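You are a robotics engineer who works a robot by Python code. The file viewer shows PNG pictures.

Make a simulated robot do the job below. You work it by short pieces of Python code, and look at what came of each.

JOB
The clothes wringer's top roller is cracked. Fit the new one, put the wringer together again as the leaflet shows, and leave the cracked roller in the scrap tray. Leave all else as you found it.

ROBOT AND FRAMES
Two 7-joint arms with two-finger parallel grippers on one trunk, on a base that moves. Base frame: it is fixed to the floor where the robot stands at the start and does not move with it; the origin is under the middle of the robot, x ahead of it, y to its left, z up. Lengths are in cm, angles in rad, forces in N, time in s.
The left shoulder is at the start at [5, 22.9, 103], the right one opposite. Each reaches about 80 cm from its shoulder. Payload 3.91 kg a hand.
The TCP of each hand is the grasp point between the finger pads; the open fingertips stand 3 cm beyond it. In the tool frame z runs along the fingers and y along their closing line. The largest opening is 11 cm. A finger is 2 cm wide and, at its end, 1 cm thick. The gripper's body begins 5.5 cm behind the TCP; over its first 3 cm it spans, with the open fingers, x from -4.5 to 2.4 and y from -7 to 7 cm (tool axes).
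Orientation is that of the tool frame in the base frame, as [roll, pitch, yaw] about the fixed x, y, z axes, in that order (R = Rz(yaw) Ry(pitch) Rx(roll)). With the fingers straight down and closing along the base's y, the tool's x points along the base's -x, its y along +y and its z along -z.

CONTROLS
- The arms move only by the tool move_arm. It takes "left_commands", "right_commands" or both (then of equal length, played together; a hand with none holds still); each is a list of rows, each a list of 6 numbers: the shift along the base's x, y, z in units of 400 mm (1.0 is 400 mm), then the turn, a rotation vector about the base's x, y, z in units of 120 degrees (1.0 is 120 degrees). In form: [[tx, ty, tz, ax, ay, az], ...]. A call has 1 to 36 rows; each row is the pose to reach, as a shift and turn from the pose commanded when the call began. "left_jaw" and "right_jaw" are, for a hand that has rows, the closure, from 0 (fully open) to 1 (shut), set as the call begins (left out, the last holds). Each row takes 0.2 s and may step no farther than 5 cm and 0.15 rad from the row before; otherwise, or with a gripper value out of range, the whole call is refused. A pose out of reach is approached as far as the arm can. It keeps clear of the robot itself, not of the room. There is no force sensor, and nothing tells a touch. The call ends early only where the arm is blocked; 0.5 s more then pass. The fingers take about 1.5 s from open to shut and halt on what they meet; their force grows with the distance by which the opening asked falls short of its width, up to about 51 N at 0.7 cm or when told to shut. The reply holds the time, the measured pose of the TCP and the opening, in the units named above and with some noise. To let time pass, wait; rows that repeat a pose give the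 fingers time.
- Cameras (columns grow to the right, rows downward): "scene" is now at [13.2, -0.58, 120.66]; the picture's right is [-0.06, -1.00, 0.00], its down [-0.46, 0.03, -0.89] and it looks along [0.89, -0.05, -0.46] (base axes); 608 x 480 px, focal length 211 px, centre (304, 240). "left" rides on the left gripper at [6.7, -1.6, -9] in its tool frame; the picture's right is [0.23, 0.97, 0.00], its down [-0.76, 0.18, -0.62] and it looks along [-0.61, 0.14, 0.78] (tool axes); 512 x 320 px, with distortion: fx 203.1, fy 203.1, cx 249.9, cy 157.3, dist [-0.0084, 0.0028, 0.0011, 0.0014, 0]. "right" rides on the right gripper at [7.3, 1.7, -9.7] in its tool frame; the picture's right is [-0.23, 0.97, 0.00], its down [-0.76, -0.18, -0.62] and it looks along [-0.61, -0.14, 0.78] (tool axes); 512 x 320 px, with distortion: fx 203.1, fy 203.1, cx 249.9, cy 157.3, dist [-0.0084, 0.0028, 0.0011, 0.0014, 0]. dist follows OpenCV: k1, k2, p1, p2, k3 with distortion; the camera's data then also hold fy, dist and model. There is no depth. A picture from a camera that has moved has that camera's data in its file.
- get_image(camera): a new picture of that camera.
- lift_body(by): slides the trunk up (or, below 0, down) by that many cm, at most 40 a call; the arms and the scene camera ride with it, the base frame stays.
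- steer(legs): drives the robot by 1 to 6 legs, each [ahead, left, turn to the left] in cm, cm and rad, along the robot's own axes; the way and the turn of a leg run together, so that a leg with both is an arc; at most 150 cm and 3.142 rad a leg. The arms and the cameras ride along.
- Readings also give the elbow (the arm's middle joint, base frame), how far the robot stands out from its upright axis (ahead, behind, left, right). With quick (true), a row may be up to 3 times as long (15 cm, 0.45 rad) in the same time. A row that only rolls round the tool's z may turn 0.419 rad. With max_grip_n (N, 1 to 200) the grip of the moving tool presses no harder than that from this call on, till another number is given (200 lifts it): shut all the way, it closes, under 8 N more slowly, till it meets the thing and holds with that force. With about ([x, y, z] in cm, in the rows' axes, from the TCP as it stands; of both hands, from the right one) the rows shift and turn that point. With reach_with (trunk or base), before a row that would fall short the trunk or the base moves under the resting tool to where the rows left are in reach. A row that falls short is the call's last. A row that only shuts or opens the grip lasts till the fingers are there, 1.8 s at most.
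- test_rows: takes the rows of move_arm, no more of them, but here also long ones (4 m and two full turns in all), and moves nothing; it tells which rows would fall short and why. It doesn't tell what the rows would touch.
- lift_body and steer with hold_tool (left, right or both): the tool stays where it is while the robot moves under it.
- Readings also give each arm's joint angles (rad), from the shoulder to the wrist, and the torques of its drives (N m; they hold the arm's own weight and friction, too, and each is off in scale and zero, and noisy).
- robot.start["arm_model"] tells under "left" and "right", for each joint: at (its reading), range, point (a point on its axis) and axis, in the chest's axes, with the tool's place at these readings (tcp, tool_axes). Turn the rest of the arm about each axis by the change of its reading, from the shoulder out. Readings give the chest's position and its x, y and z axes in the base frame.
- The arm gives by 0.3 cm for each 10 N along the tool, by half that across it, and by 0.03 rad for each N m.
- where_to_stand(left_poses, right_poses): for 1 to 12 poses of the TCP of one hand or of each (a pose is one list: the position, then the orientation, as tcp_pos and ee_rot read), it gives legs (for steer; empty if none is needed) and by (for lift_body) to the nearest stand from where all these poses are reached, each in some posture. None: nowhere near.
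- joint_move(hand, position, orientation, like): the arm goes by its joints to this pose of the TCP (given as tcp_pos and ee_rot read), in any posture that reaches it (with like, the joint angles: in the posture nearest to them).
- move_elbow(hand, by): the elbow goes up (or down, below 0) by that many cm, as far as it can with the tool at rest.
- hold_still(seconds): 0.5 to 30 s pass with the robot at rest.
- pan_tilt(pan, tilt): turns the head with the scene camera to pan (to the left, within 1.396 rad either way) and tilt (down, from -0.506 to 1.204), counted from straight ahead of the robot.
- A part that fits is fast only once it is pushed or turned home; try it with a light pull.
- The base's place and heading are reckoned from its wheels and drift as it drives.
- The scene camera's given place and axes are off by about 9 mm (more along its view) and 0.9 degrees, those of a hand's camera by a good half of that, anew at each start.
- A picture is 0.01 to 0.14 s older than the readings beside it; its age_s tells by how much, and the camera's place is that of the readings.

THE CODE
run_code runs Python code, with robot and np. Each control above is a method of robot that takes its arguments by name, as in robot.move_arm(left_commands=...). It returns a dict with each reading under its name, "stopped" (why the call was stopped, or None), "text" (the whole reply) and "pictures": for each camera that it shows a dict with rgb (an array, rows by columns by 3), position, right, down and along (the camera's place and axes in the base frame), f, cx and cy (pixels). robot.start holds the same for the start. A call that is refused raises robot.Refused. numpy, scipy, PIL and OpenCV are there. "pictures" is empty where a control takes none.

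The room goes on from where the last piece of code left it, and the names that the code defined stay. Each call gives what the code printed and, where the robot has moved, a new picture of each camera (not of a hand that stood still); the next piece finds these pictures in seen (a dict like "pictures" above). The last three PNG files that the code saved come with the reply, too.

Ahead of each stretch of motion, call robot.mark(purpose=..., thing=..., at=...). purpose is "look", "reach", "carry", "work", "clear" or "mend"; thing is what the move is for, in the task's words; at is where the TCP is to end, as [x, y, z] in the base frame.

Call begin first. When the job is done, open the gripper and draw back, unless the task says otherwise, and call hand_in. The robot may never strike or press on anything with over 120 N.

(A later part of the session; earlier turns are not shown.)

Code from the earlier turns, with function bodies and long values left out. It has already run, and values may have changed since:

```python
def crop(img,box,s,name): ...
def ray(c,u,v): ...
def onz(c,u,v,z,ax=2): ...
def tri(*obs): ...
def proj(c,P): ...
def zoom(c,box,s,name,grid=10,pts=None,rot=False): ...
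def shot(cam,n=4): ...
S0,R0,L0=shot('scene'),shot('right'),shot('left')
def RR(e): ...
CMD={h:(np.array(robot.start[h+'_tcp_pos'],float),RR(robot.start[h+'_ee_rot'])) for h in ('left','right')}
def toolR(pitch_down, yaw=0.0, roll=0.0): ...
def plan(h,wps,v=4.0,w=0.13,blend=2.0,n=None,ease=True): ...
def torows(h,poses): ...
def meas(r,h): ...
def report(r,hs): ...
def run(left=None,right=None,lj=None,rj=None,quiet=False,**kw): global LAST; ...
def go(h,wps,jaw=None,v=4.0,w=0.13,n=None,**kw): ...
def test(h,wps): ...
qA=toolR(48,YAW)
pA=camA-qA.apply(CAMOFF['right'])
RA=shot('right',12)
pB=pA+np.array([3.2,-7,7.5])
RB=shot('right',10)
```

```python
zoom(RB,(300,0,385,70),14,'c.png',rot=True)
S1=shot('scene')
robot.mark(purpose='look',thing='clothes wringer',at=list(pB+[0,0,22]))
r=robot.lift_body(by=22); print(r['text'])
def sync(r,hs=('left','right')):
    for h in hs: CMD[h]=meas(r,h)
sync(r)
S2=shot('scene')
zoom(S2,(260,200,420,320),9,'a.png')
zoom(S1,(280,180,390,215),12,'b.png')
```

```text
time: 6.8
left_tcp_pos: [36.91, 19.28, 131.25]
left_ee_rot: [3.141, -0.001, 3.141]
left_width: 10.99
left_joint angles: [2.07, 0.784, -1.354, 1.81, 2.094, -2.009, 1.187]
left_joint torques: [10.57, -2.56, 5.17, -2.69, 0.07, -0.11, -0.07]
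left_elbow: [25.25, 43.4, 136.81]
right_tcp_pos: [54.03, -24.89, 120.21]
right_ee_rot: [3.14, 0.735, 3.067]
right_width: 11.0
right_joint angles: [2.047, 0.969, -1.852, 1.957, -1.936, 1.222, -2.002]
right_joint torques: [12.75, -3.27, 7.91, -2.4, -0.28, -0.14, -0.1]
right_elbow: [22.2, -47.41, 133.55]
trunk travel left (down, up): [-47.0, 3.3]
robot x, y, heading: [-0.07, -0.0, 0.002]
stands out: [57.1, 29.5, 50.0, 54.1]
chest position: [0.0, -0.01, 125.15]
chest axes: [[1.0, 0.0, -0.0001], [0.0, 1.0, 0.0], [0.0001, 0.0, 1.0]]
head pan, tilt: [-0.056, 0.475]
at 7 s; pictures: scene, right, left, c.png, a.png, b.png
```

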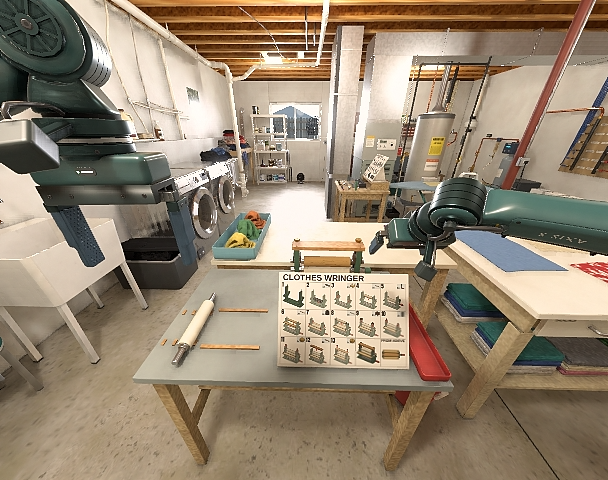

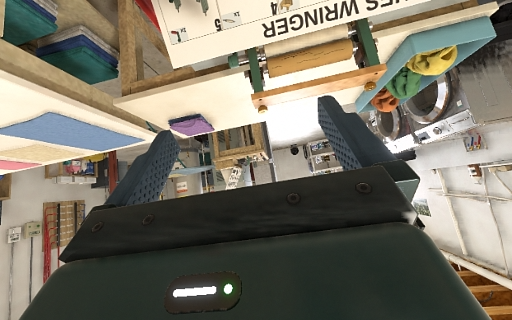

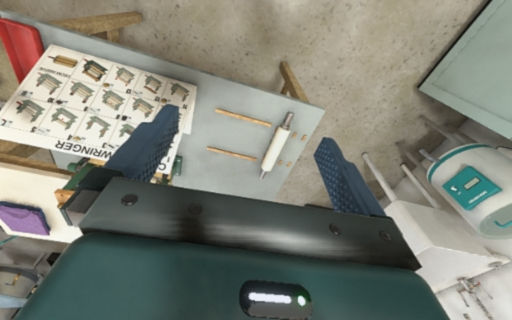

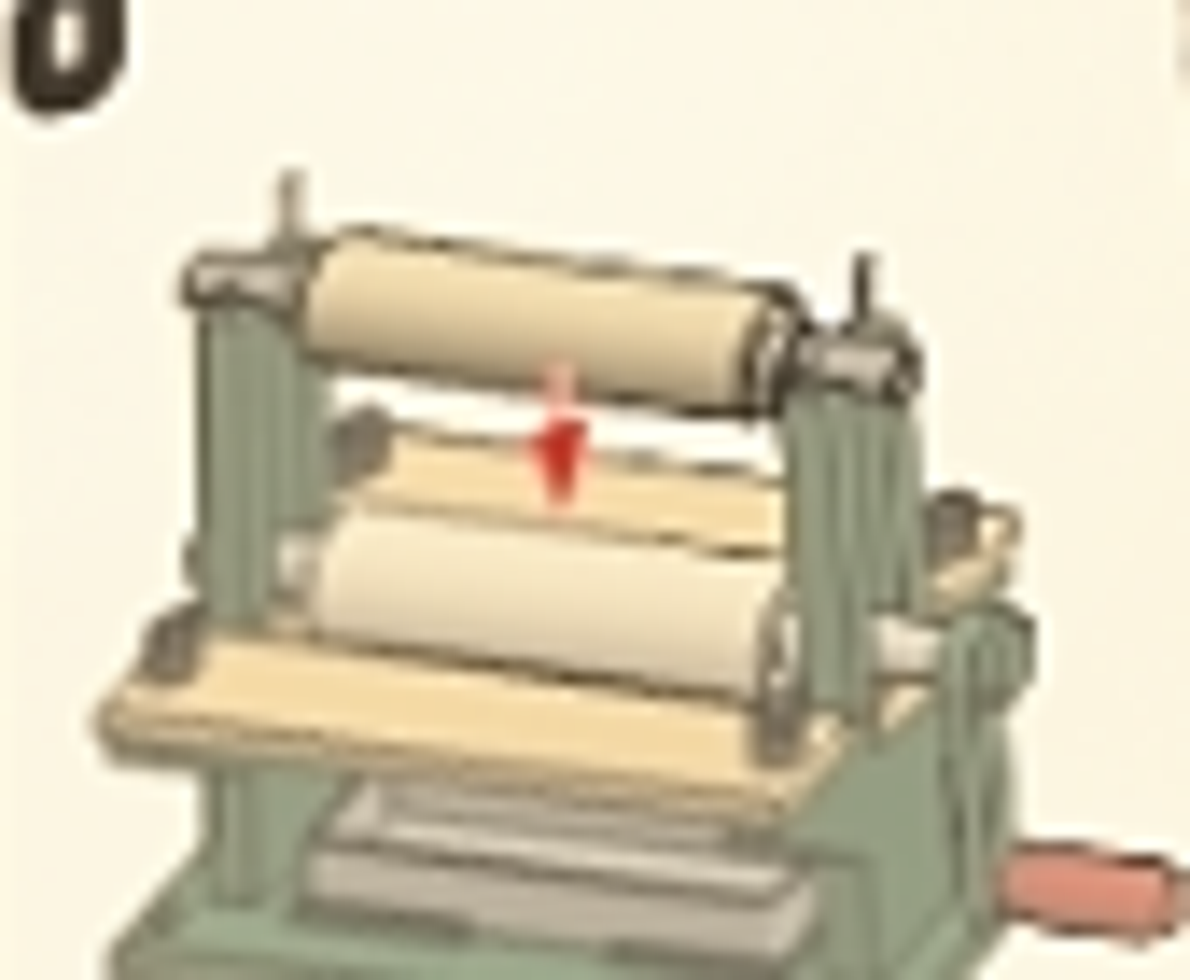

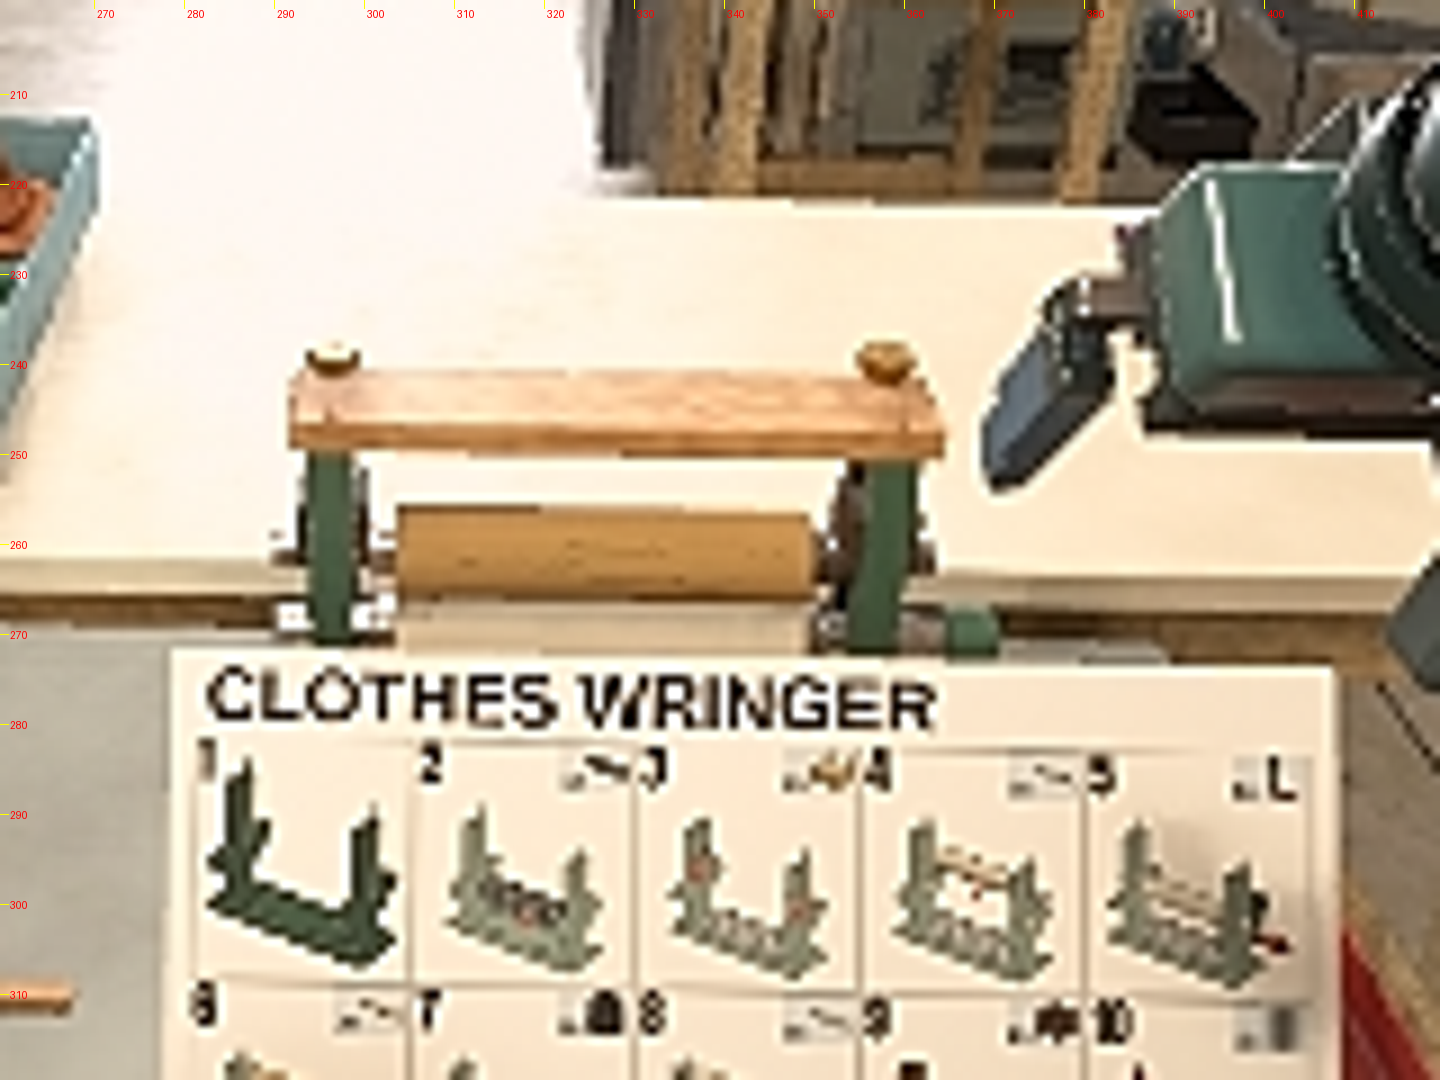

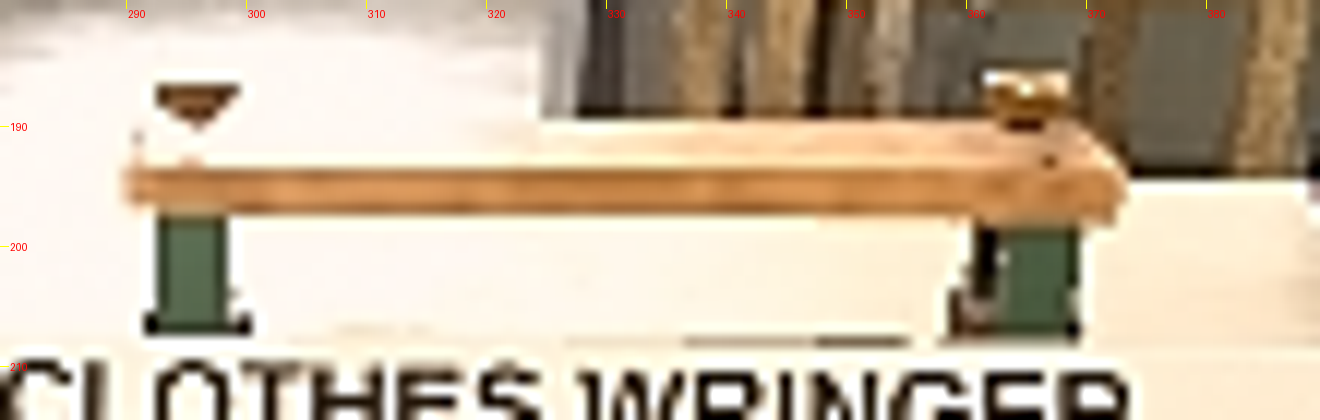

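```python
R2=shot('right',8)
zoom(R2,(220,0,410,130),8,'a.png')
print('nutL',tri((S1,295.7,187.5),(S2,296.3,239)))
print('nutR',tri((S1,365,187),(S2,358,239.3)))
print('nutR',tri((S1,365,187),(S2,358,239.3),(R2,263,110)))
print('nutL',tri((S1,295.7,187.5),(S2,296.3,239),(R2,370,87)))
print('bar FL',tri((S1,289.7,193.5),(S2,291.5,246.5)))
print('bar FR',tri((S1,373.3,194),(S2,364.3,247.5)))
print('leaf TL',tri((S1,275.5,208),(S2,278.3,271.5)))
print('leaf TR',tri((S1,426.7,209),(S2,407.8,273.5)))
print('table FL',tri((S0,101.5,328),(S2,132.5,377)))
zoom(S2,(120,260,470,400),4,'b.png',grid=20)
```

```text
nutL (array([ 94.13,  -1.91, 101.71]), array([0.07, 0.07]))
nutR (array([ 91.43, -27.93, 102.19]), array([0.03, 0.03]))
nutR (array([ 91.49, -27.96, 102.15]), array([0.03, 0.04, 0.03]))
nutL (array([ 93.71,  -1.88, 101.9 ]), array([0.12, 0.06, 0.07]))
bar FL (array([ 89.53,   0.29, 100.64]), array([0.03, 0.03]))
bar FR (array([ 86.69, -29.49, 100.78]), array([0.17, 0.17]))
leaf TL (array([ 71.4 ,   4.5 , 101.28]), array([0.21, 0.21]))
leaf TR (array([ 67.41, -37.7 , 101.56]), array([0.14, 0.14]))
table FL (array([55.55, 51.07, 74.1 ]), array([0.03, 0.03]))
at 7 s; pictures: a.png, b.png
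```

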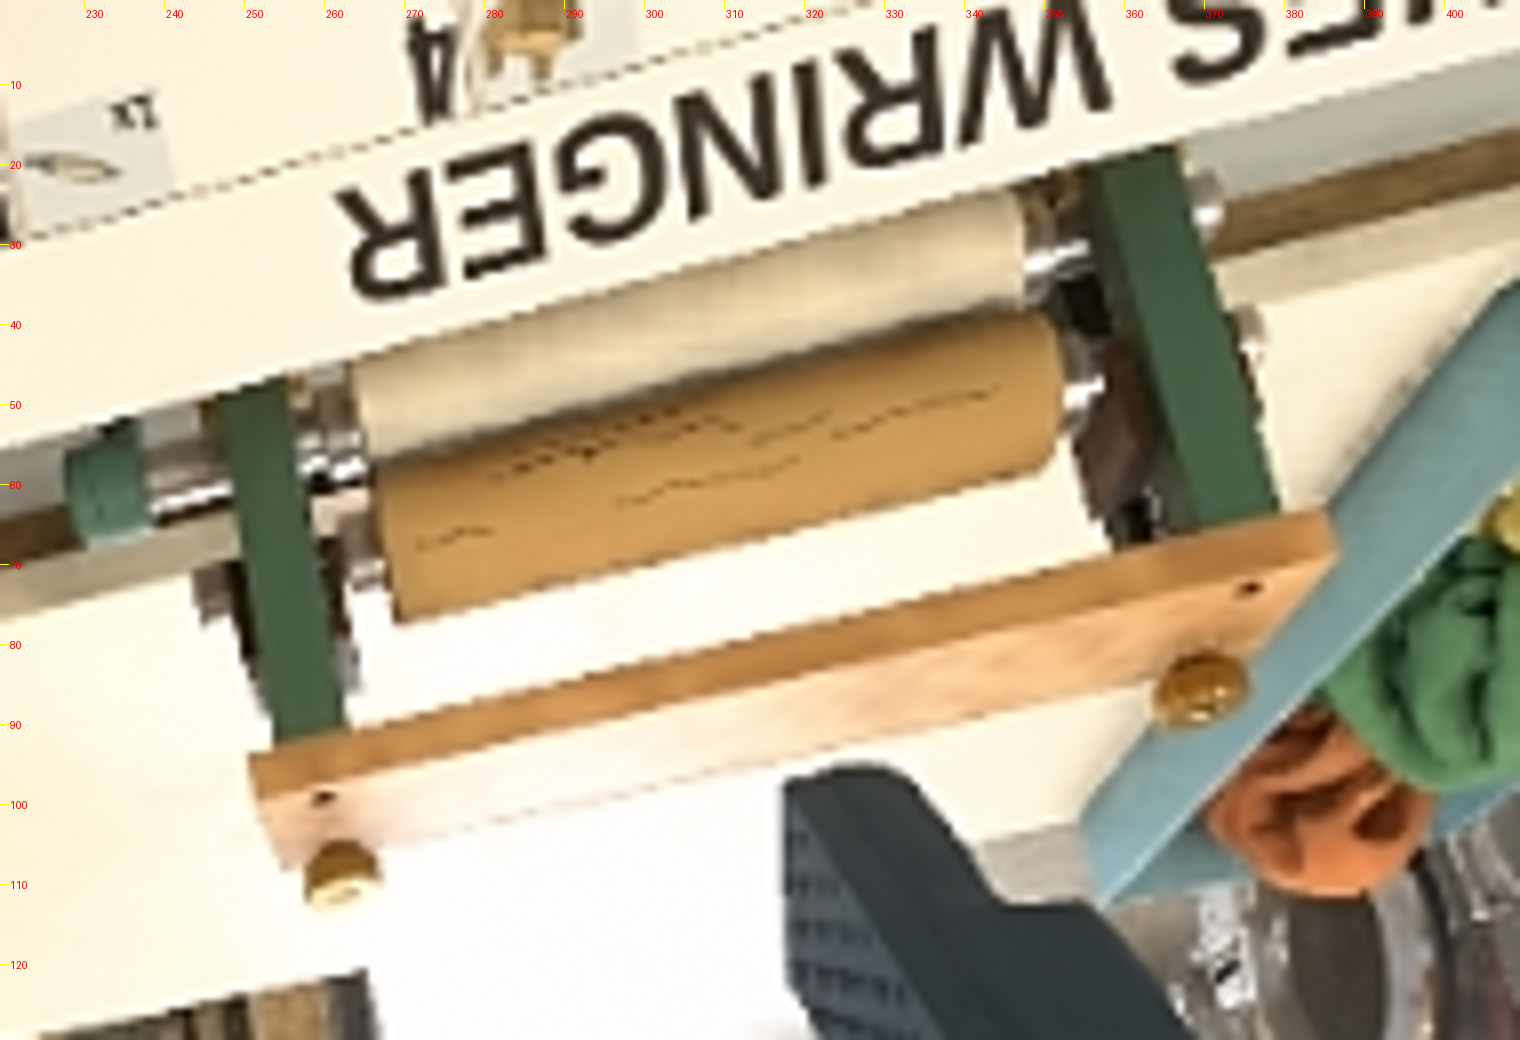

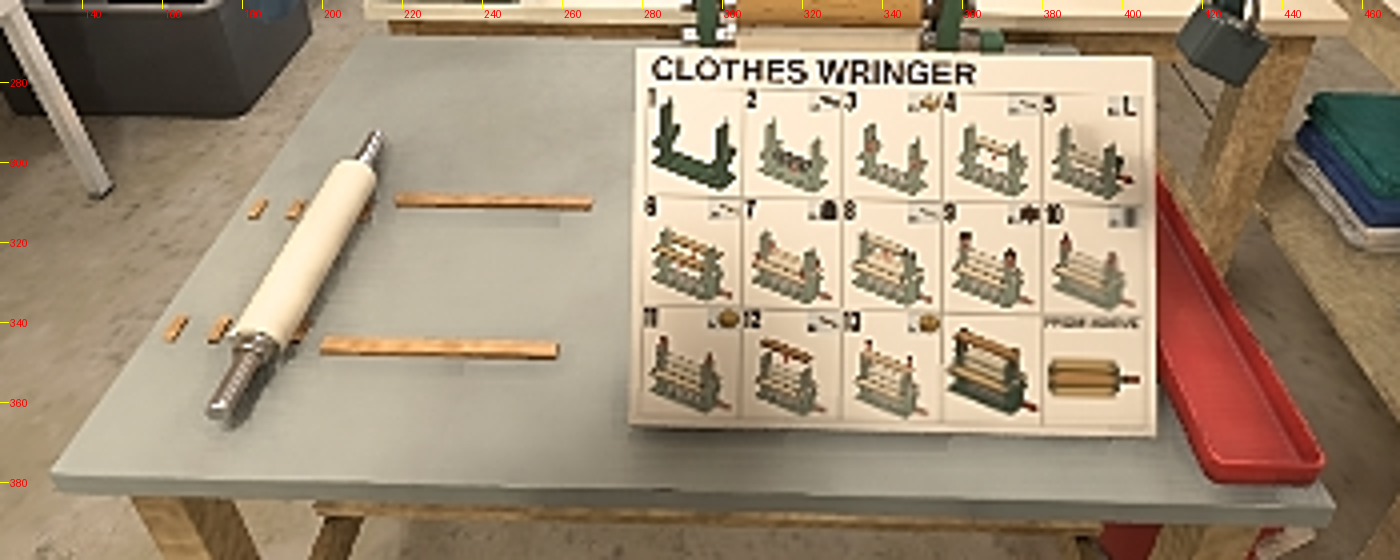

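```python
YAW=-0.085
qD=toolR(90,YAW)
e=list(qD.as_euler('xyz'))
w=robot.where_to_stand(left_poses=[[93.7,-1.9,104]+e,[93.7,-1.9,112]+e,[72,37,77]+e],right_poses=[[91.5,-28,104]+e,[91.5,-28,112]+e,[66,-45,79]+e]); print(w['text'])
robot.mark(purpose='look',thing='clothes wringer',at=list(CMD['right'][0]))
r=robot.pan_tilt(pan=0,tilt=0.95); print(r['stopped'],r['time'])
S3=shot('scene'); print({k:v for k,v in S3.items() if k!='rgb'})
```

```text
legs: None
by: None
None 8.1
{'position': array([ 10.94,   0.01, 138.33]), 'right': array([ 0., -1.,  0.]), 'down': array([-0.81, -0.  , -0.58]), 'along': array([ 0.58,  0.  , -0.81]), 'f': 211.1, 'cx': 304.0, 'cy': 240.0, 'age_s': 0.044}
at 8 s; pictures: scene
```

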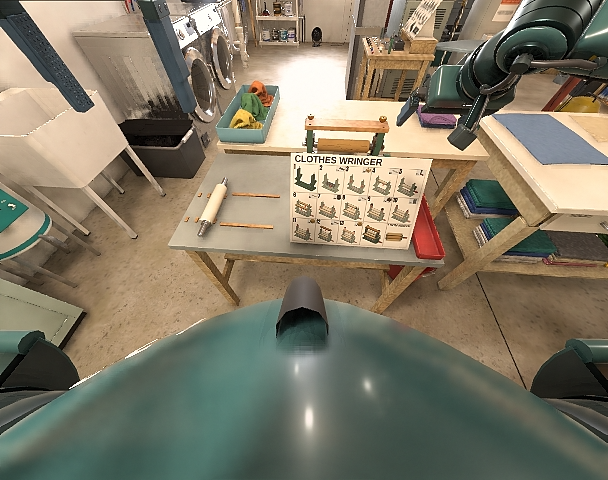

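```python
def wts(L=None,R=None):
    a={}
    if L: a['left_poses']=[list(p)+list(q.as_euler('xyz')) for p,q in L]
    if R: a['right_poses']=[list(p)+list(q.as_euler('xyz')) for p,q in R]
    w=robot.where_to_stand(**a); return w['text'].replace('\n',' ')
print('L nut',wts(L=[([93.7,-1.9,104],qD)]))
print('R nut',wts(R=[([91.5,-28,104],qD)]))
print('R hand L nut',wts(R=[([93.7,-1.9,104],qD)]))
print('both',wts(L=[([93.7,-1.9,104],qD)],R=[([91.5,-28,104],qD)]))
for x in (70,75,80,85,90,100): print(x,wts(R=[([x,-23,104],qD)]))
print('roller',wts(L=[([72,37,77],qD)]))
```

```text
L nut legs: [[22.5, 0.0, 0.0], [0.0, 0.0, -1.047]] by: 0.0
R nut legs: [[22.5, -7.5, 0.0], [0.0, 0.0, 1.047]] by: 0.0
R hand L nut legs: [[22.5, 7.5, 0.0], [0.0, 0.0, 1.047]] by: 0.0
both legs: None by: None
70 legs: [[22.5, 0.0, 0.0]] by: 0.0
75 legs: [[22.5, 0.0, 0.0]] by: 0.0
80 legs: [[30.0, 0.0, 0.0]] by: 0.0
85 legs: [[30.0, 0.0, 0.0]] by: 0.0
90 legs: [[30.0, 0.0, 0.0], [0.0, 0.0, 0.524]] by: -20.0
100 legs: [[22.5, -7.5, 0.0], [0.0, 0.0, 1.047]] by: 0.0
roller legs: [[22.5, 7.5, 0.0]] by: -10.0
at 8 s; pictures: scene
```

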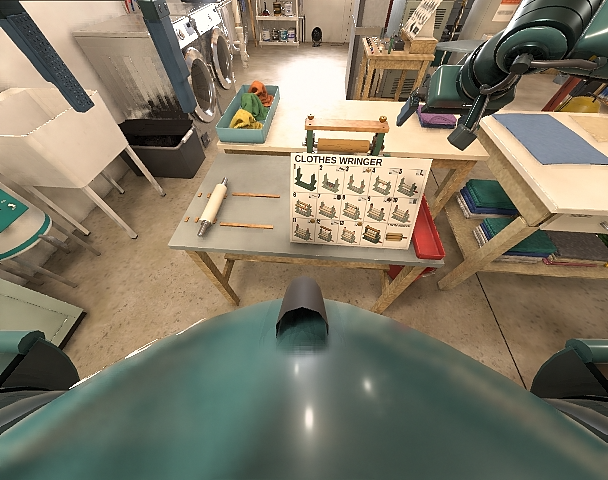

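```python
def T2B(a,b,z): return np.array([a*np.cos(YAW)-b*np.sin(YAW),a*np.sin(YAW)+b*np.cos(YAW),z])
def B2T(p): return np.array([p[0]*np.cos(YAW)+p[1]*np.sin(YAW),-p[0]*np.sin(YAW)+p[1]*np.cos(YAW),p[2]])
zoom(S3,(160,100,460,275),5,'a.png',grid=20)
for n,(u,v),z in [('roller near',(174,362),77),('roller far',(213.5,293),77),('tray FL',(421,377),77.5),('tray FR',(450,377),77.5),('strip1 L',(199.5,346),75.5),('strip1 R',(258.5,347),75.5),('strip2 L',(218,309.5),75.5),('strip2 R',(267,310),75.5),('tFL',(132.5,377),75),('tFR',(453,386),75),('tBL',(211,269),75)]:
    print(n,B2T(onz(S2,u,v,z)))
print('leaf',B2T([71.4,4.5,101.3]),B2T([67.4,-37.7,101.5]))
P=[([93.7,-1.9,104],qD),([91.5,-28,104],qD),([91.5,-1.9,115],qD),([89,-28,115],qD),(T2B(69,42,79),qD),(T2B(85,24,79),qD),(T2B(66,-41,81),qD)]
print(wts(R=P))
print(wts(R=P[:4]+P[5:]))
print(wts(R=[([-120,0,104],qD)]))
```

```text
roller near [54.37 43.45 77.  ]
roller far [86.91 44.11 77.  ]
tray FL [ 51.62 -33.35  77.5 ]
tray FR [ 51.86 -42.02  77.5 ]
strip1 L [61.29 38.78 75.5 ]
strip1 R [61.49 17.9  75.5 ]
strip2 L [78.46 38.97 75.5 ]
strip2 R [78.77 18.1  75.5 ]
tFL [50.54 54.86 75.  ]
tFR [ 50.72 -43.02  75.  ]
tBL [108.46  54.84  75.  ]
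leaf [ 70.76  10.55 101.3 ] [ 70.36 -31.84 101.5 ]
legs: [[22.5, 0.0, 0.0], [0.0, 0.0, 1.047]] by: -10.0
legs: [[22.5, 0.0, 0.0], [0.0, 0.0, 1.047]] by: 0.0
legs: None by: None
at 8 s; pictures: scene, a.png
```

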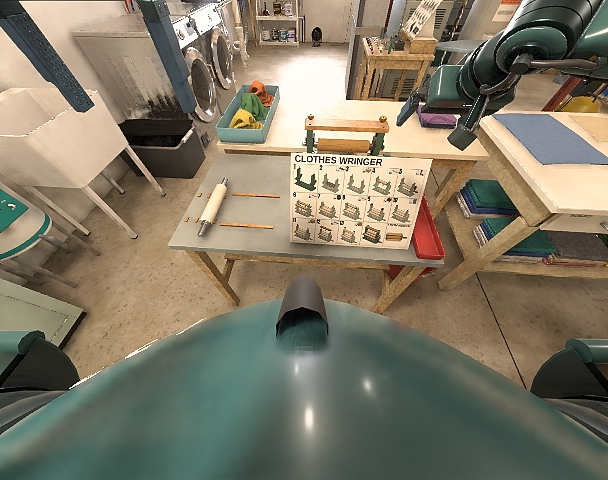

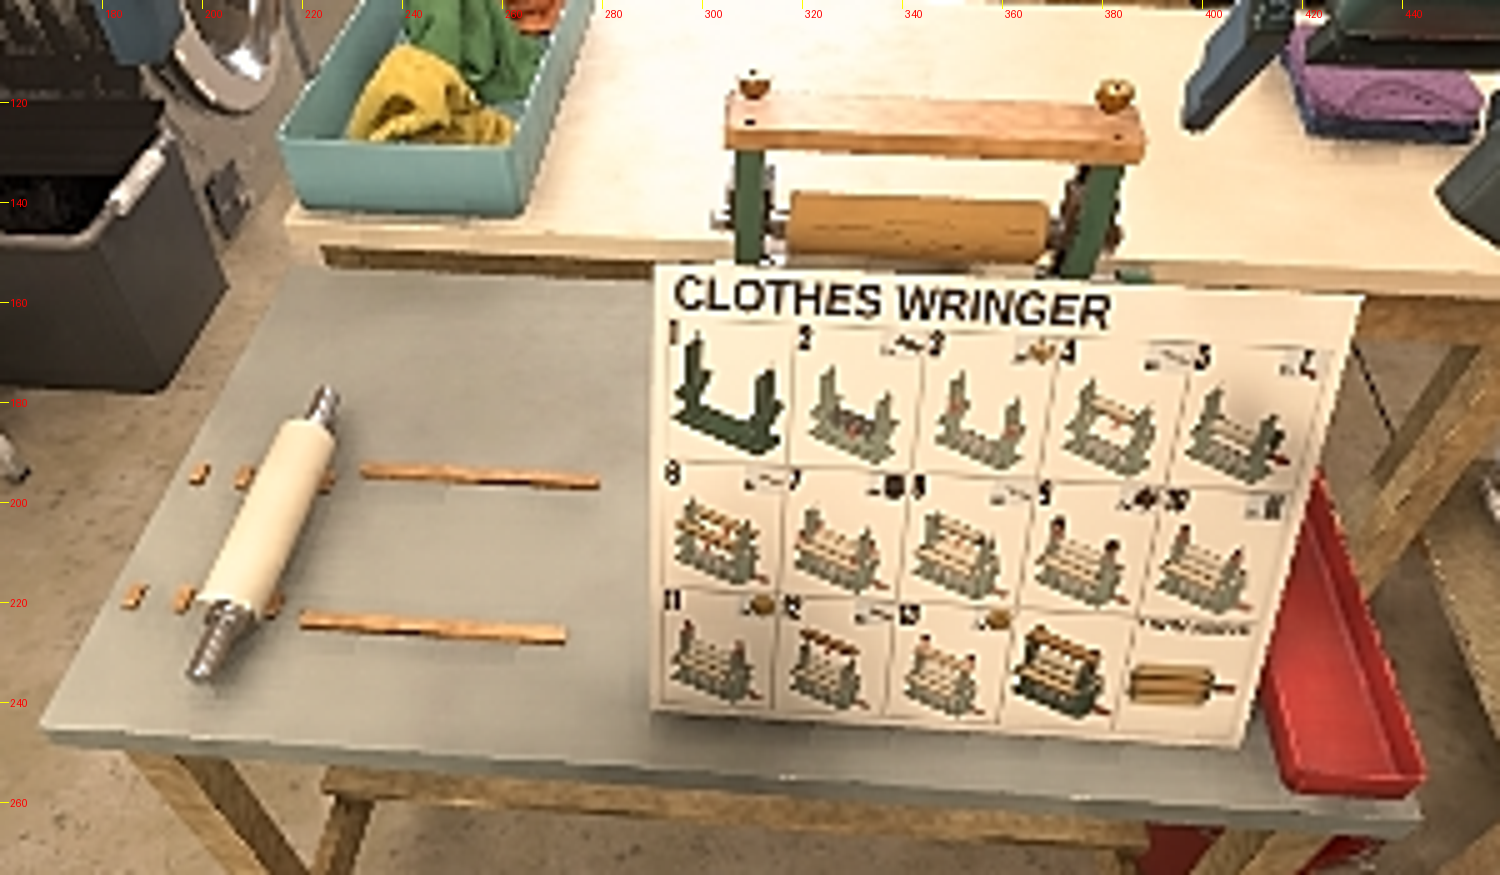

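```python
robot.mark(purpose='reach',thing='clothes wringer',at=[86,20,120])
r=robot.steer(legs=[[29.5,0.8,0.615]]); print(r['text'])
r=robot.pan_tilt(pan=-0.72,tilt=0.75); sync(r); LAST=r
S4=shot('scene'); R4=shot('right')
```

```text
time: 14.5
left_tcp_pos: [45.17, 44.59, 131.29]
left_ee_rot: [-3.14, 0.0, -2.561]
left_width: 10.99
left_joint angles: [2.072, 0.782, -1.354, 1.808, 2.096, -2.009, 1.187]
left_joint torques: [10.08, -2.02, 4.93, -2.43, -0.01, -0.01, -0.05]
left_elbow: [22.46, 58.31, 136.96]
right_tcp_pos: [83.58, 16.83, 120.25]
right_ee_rot: [3.14, 0.732, -2.635]
right_width: 11.0
right_joint angles: [2.049, 0.969, -1.852, 1.957, -1.934, 1.223, -2.004]
right_joint torques: [12.23, -2.73, 7.8, -2.21, -0.37, -0.23, -0.06]
right_elbow: [69.13, -18.99, 133.57]
trunk travel left (down, up): [-47.1, 3.2]
robot x, y, heading: [25.01, 8.72, 0.58]
stands out: [57.1, 29.5, 50.0, 54.1]
chest position: [24.88, 8.25, 125.08]
chest axes: [[0.8372, 0.5469, 0.0], [-0.5469, 0.8372, 0.0], [0.0, 0.0, 1.0]]
head pan, tilt: [0.0, 0.949]
stopped in leg 1: the robot was blocked (the scanner: something stands in the base's way); the commanded pose is now the measured one
at 16 s; pictures: scene, right, left
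```

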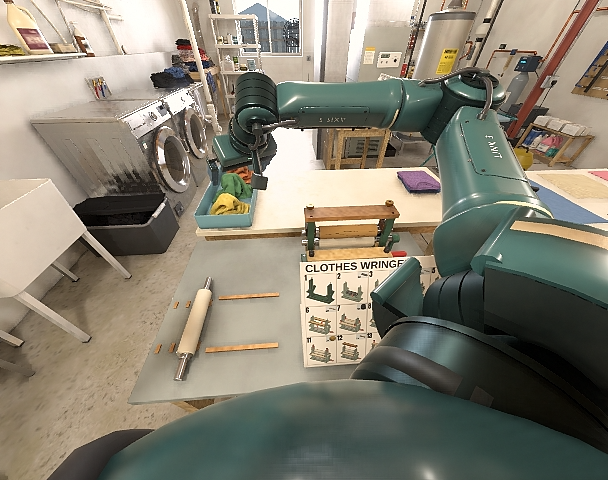

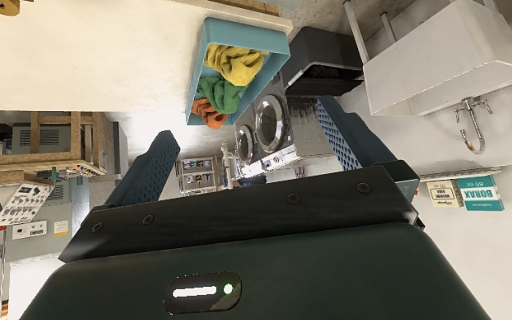

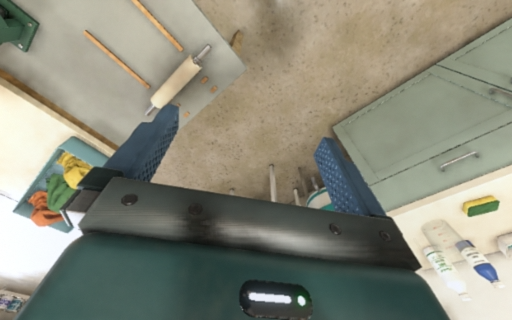

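```python
print(r['text'])
zoom(S4,(285,190,425,275),11,'a.png')
zoom(S4,(120,230,330,410),6,'b.png',grid=20)
print({k:v for k,v in S4.items() if k!='rgb'})
print(proj(S4,[[93.7,-1.9,101.9],[91.5,-28,102.15],[71.4,4.5,101.3]]))
```

```text
time: 16.0
left_tcp_pos: [45.17, 44.59, 131.29]
left_ee_rot: [-3.14, 0.0, -2.561]
left_width: 10.99
left_joint angles: [2.072, 0.782, -1.354, 1.808, 2.096, -2.009, 1.187]
left_joint torques: [10.18, -2.04, 4.89, -2.44, -0.02, -0.02, -0.08]
left_elbow: [22.46, 58.31, 136.96]
right_tcp_pos: [83.58, 16.84, 120.25]
right_ee_rot: [3.14, 0.732, -2.635]
right_width: 11.0
right_joint angles: [2.049, 0.969, -1.852, 1.957, -1.934, 1.223, -2.004]
right_joint torques: [12.14, -2.71, 7.59, -2.06, -0.37, -0.24, -0.08]
right_elbow: [69.13, -18.99, 133.57]
trunk travel left (down, up): [-47.1, 3.2]
robot x, y, heading: [25.01, 8.72, 0.58]
stands out: [57.1, 29.5, 50.0, 54.1]
chest position: [24.88, 8.25, 125.08]
chest axes: [[0.8372, 0.5469, 0.0], [-0.5469, 0.8372, 0.0], [0.0, 0.0, 1.0]]
head pan, tilt: [-0.719, 0.749]
{'position': array([ 36.4 ,   8.5 , 140.06]), 'right': array([-0.14, -0.99,  0.  ]), 'down': array([-0.67,  0.1 , -0.73]), 'along': array([ 0.72, -0.1 , -0.68]), 'f': 211.1, 'cx': 304.0, 'cy': 240.0, 'age_s': 0.036}
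[[310.9  204.02]
 [390.21 200.85]
 [300.11 257.79]]
at 16 s; pictures: a.png, b.png
```

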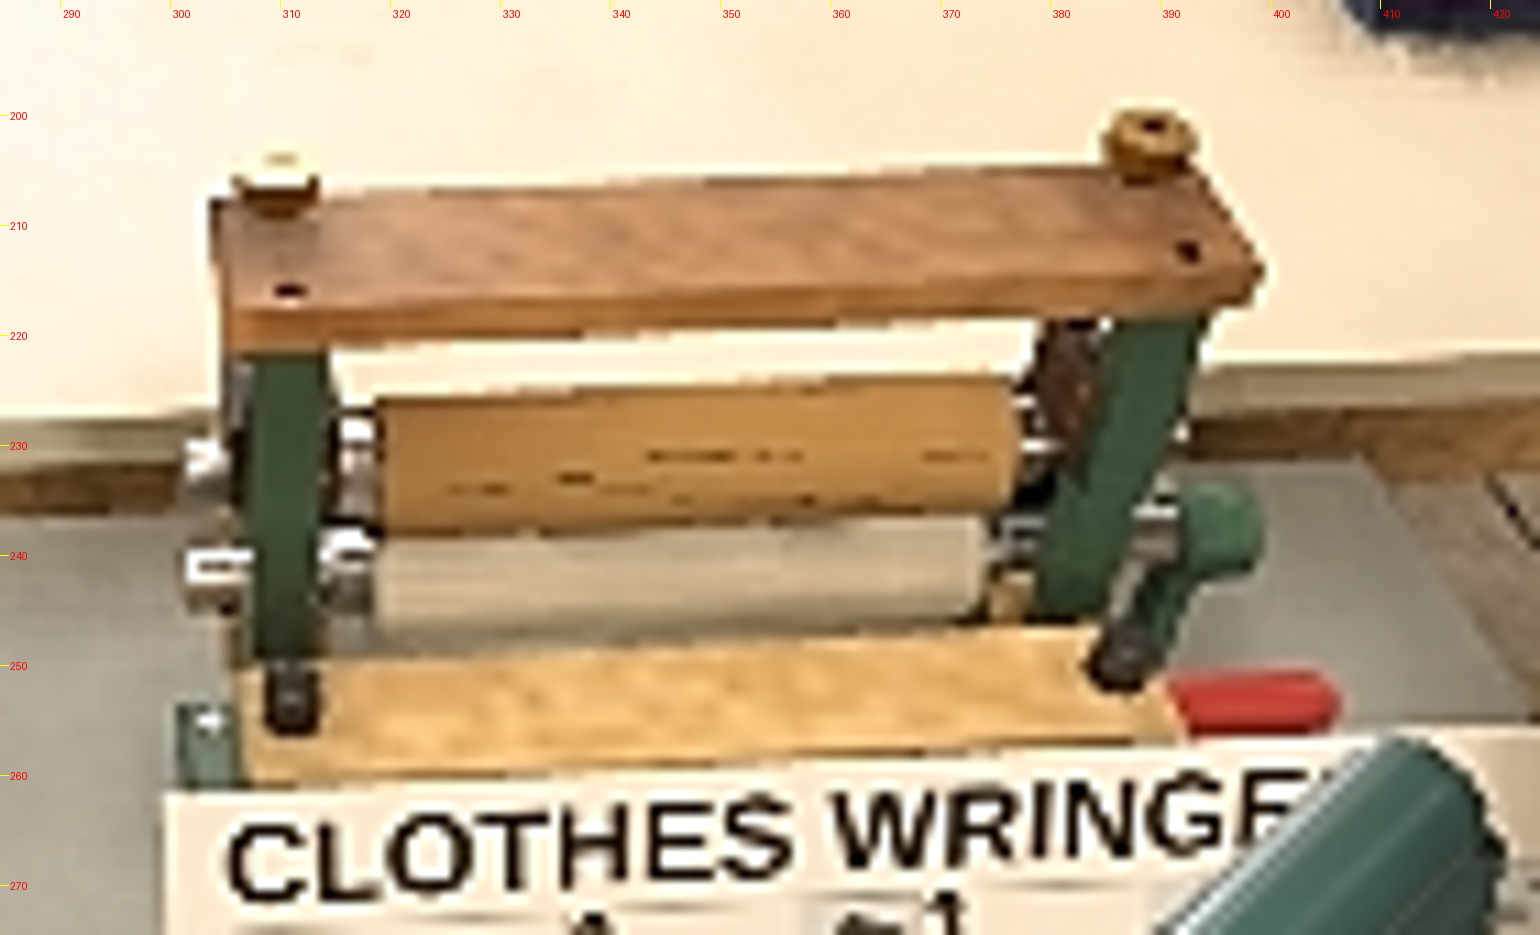

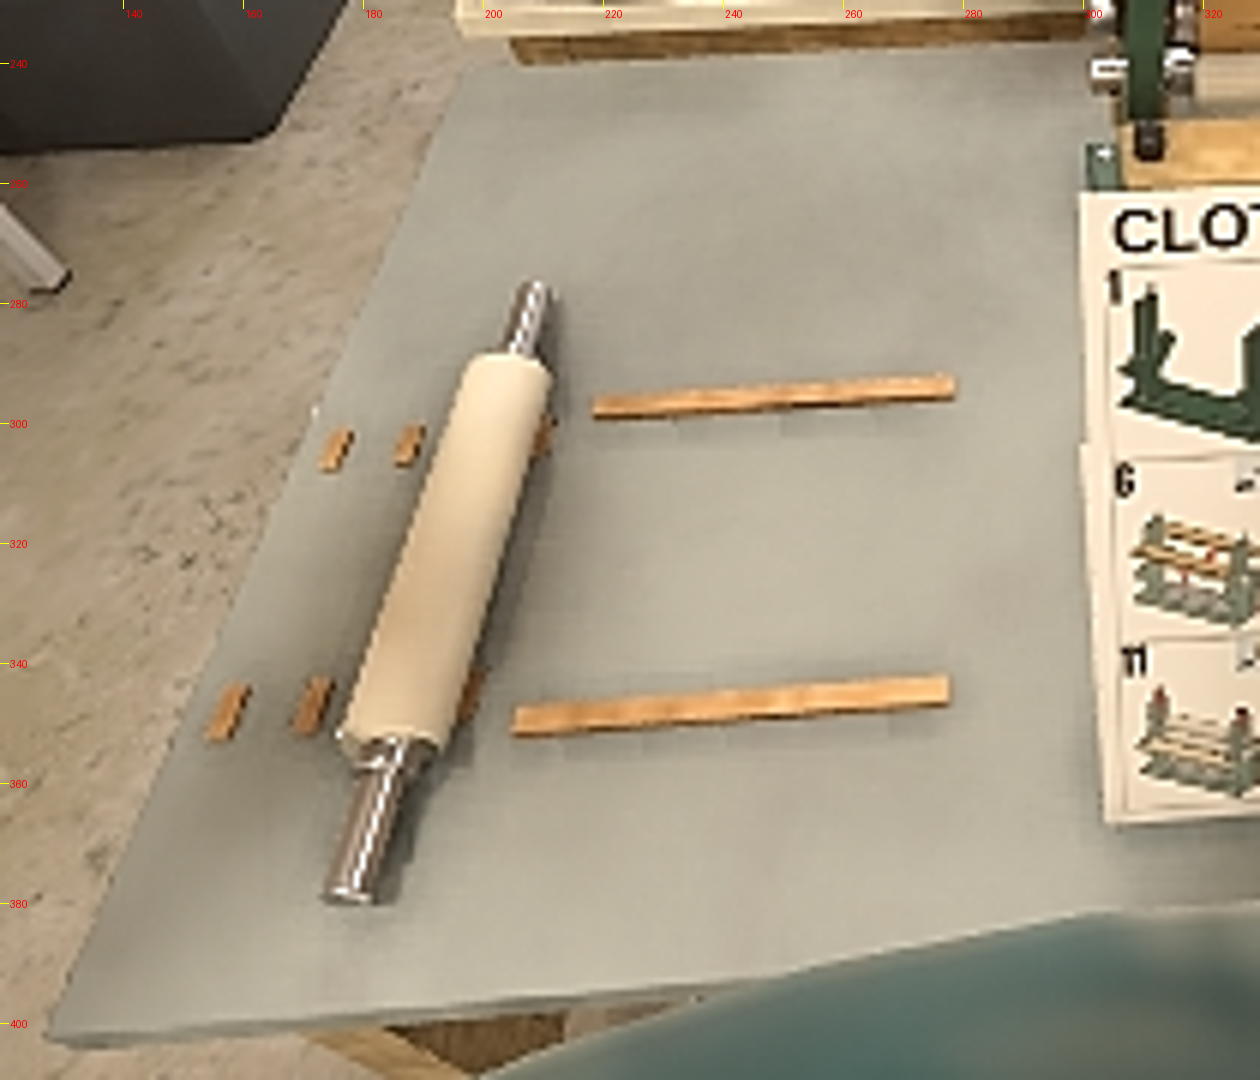

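```python
VIEWS={}
def snap(name,n=6):
    c=shot('right',n); c['tcp']=meas(LAST,'right'); c['w']=LAST['right_width']; VIEWS[name]=c; return c
def elbow(): print('elbow',np.array(LAST['right_elbow']),'T',B2T(LAST['right_elbow']))
p=np.array([93.0,-2.5,113.])
test('right',[(p,qD)])
robot.mark(purpose='reach',thing='left nut',at=[93.5,-2,104])
r=go('right',[(p,qD)]); elbow()
c=snap('n1'); zoom(c,(60,0,400,190),4.5,'a.png')
```

```text
every row is in reach
right tcp [ 92.96  -2.36 113.07] err [-0.04  0.14  0.07] roterr [-0.001, -0.003, -0.001] w 11.0 j [ 1.92  1.05 -1.9   1.23 -1.41  1.61 -2.32] tq [12.84 -3.22  7.18 -1.45  0.25  0.1  -0.07]
t 18.2 stopped None chest [24.88, 8.24, 125.13]
elbow [ 69.31 -21.   130.63] T [ 70.84 -15.04 130.63]
at 18 s; pictures: scene, right, a.png
```

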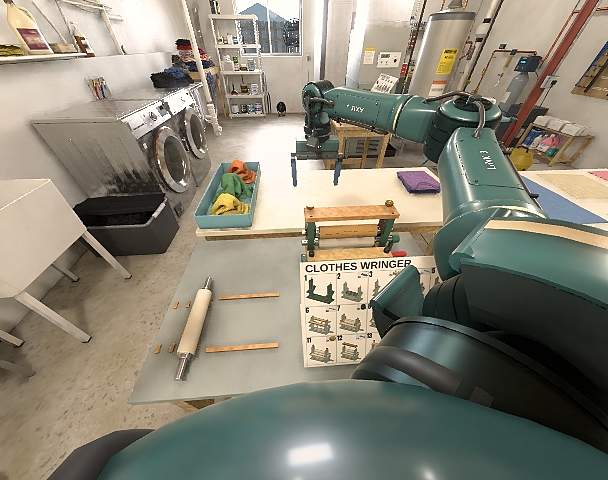

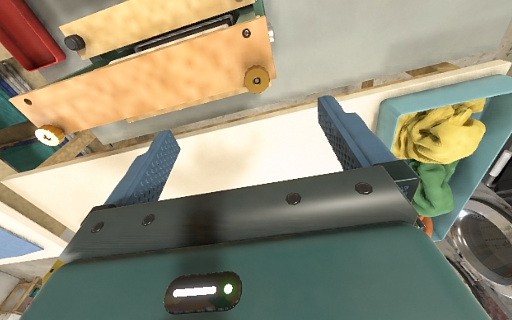

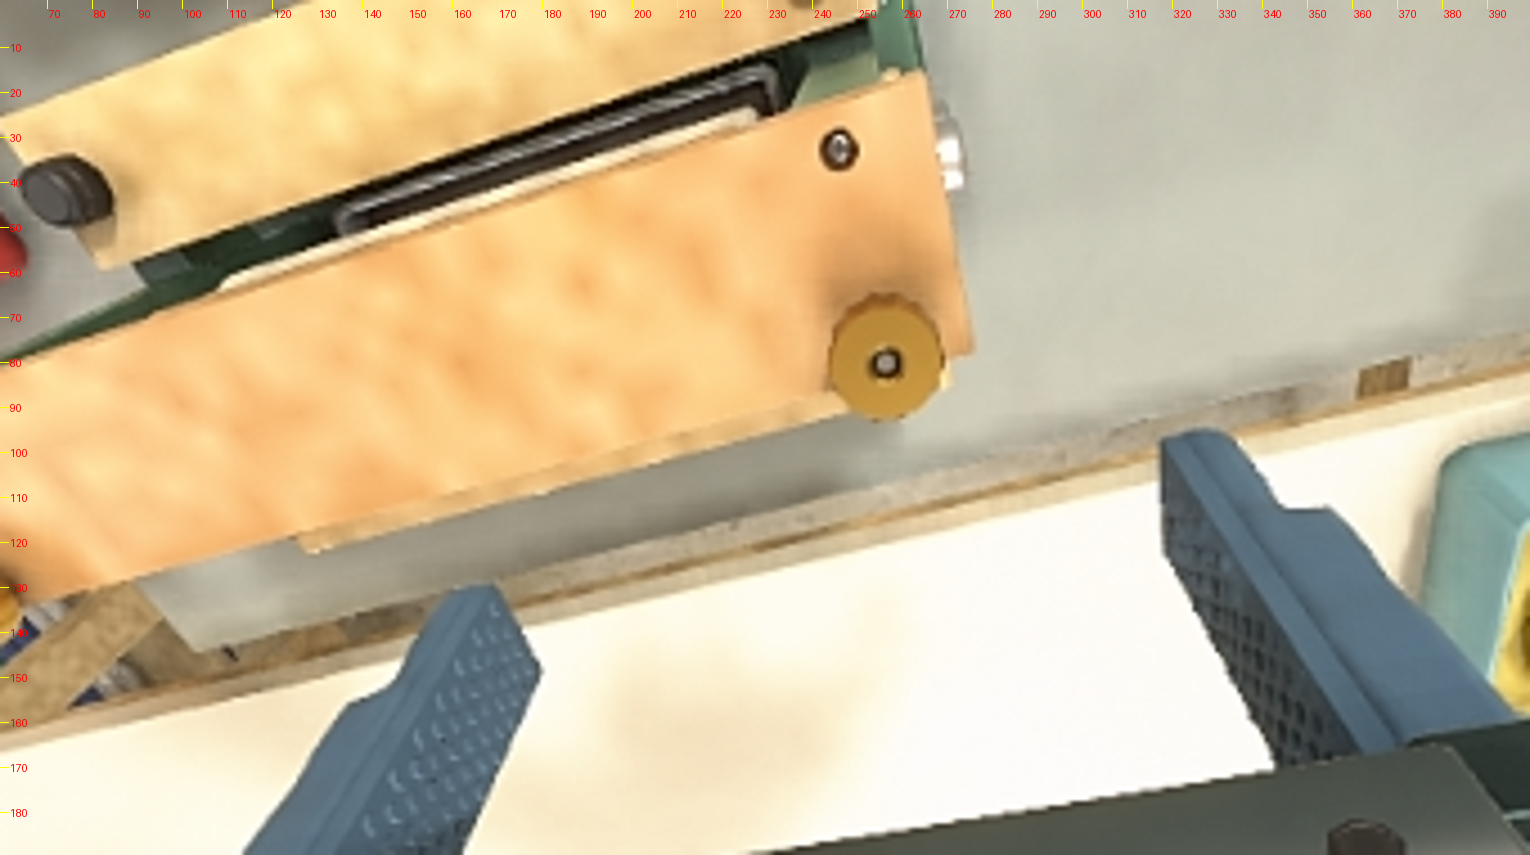

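```python
print(onz(c,256.3,80.2,102.6), tri((c,256.3,80.2),(S4,310,204)))
def qY(d): return toolR(90,YAW+d)
p=np.array([92.6,-2.0,111.5])
r=go('right',[(p,qY(-1.75))],w=0.14); c=snap('n2'); zoom(c,(100,0,440,190),4.5,'a.png')
p=np.array([92.6,-2.0,110.])
r=go('right',[(p,qY(-3.5))],w=0.14); c=snap('n3'); zoom(c,(100,0,440,190),4.5,'b.png')
```

```text
[ 92.13  -1.39 102.6 ] (array([ 91.99,  -1.33, 103.07]), array([0.02, 0.02]))
right tcp [ 92.58  -1.91 111.38] err [-0.02  0.09 -0.12] roterr [-0.001, -0.001, -0.002] w 11.0 j [ 1.95  1.04 -1.99  1.25 -1.37  1.55 -0.56] tq [12.79 -4.5   7.3  -1.86  0.23  0.01 -0.12]
t 21.4 stopped None chest [24.9, 8.26, 124.93]
right tcp [ 92.53  -2.01 110.08] err [-0.07 -0.01  0.08] roterr [-0.0, 0.001, -0.005] w 11.0 j [ 1.95  1.04 -2.04  1.26 -1.35  1.49  1.2 ] tq [13.55 -3.67  7.13 -1.7   0.1   0.14 -0.05]
t 24.7 stopped None chest [24.8, 8.14, 125.33]
at 25 s; pictures: scene, right, a.png, b.png
```

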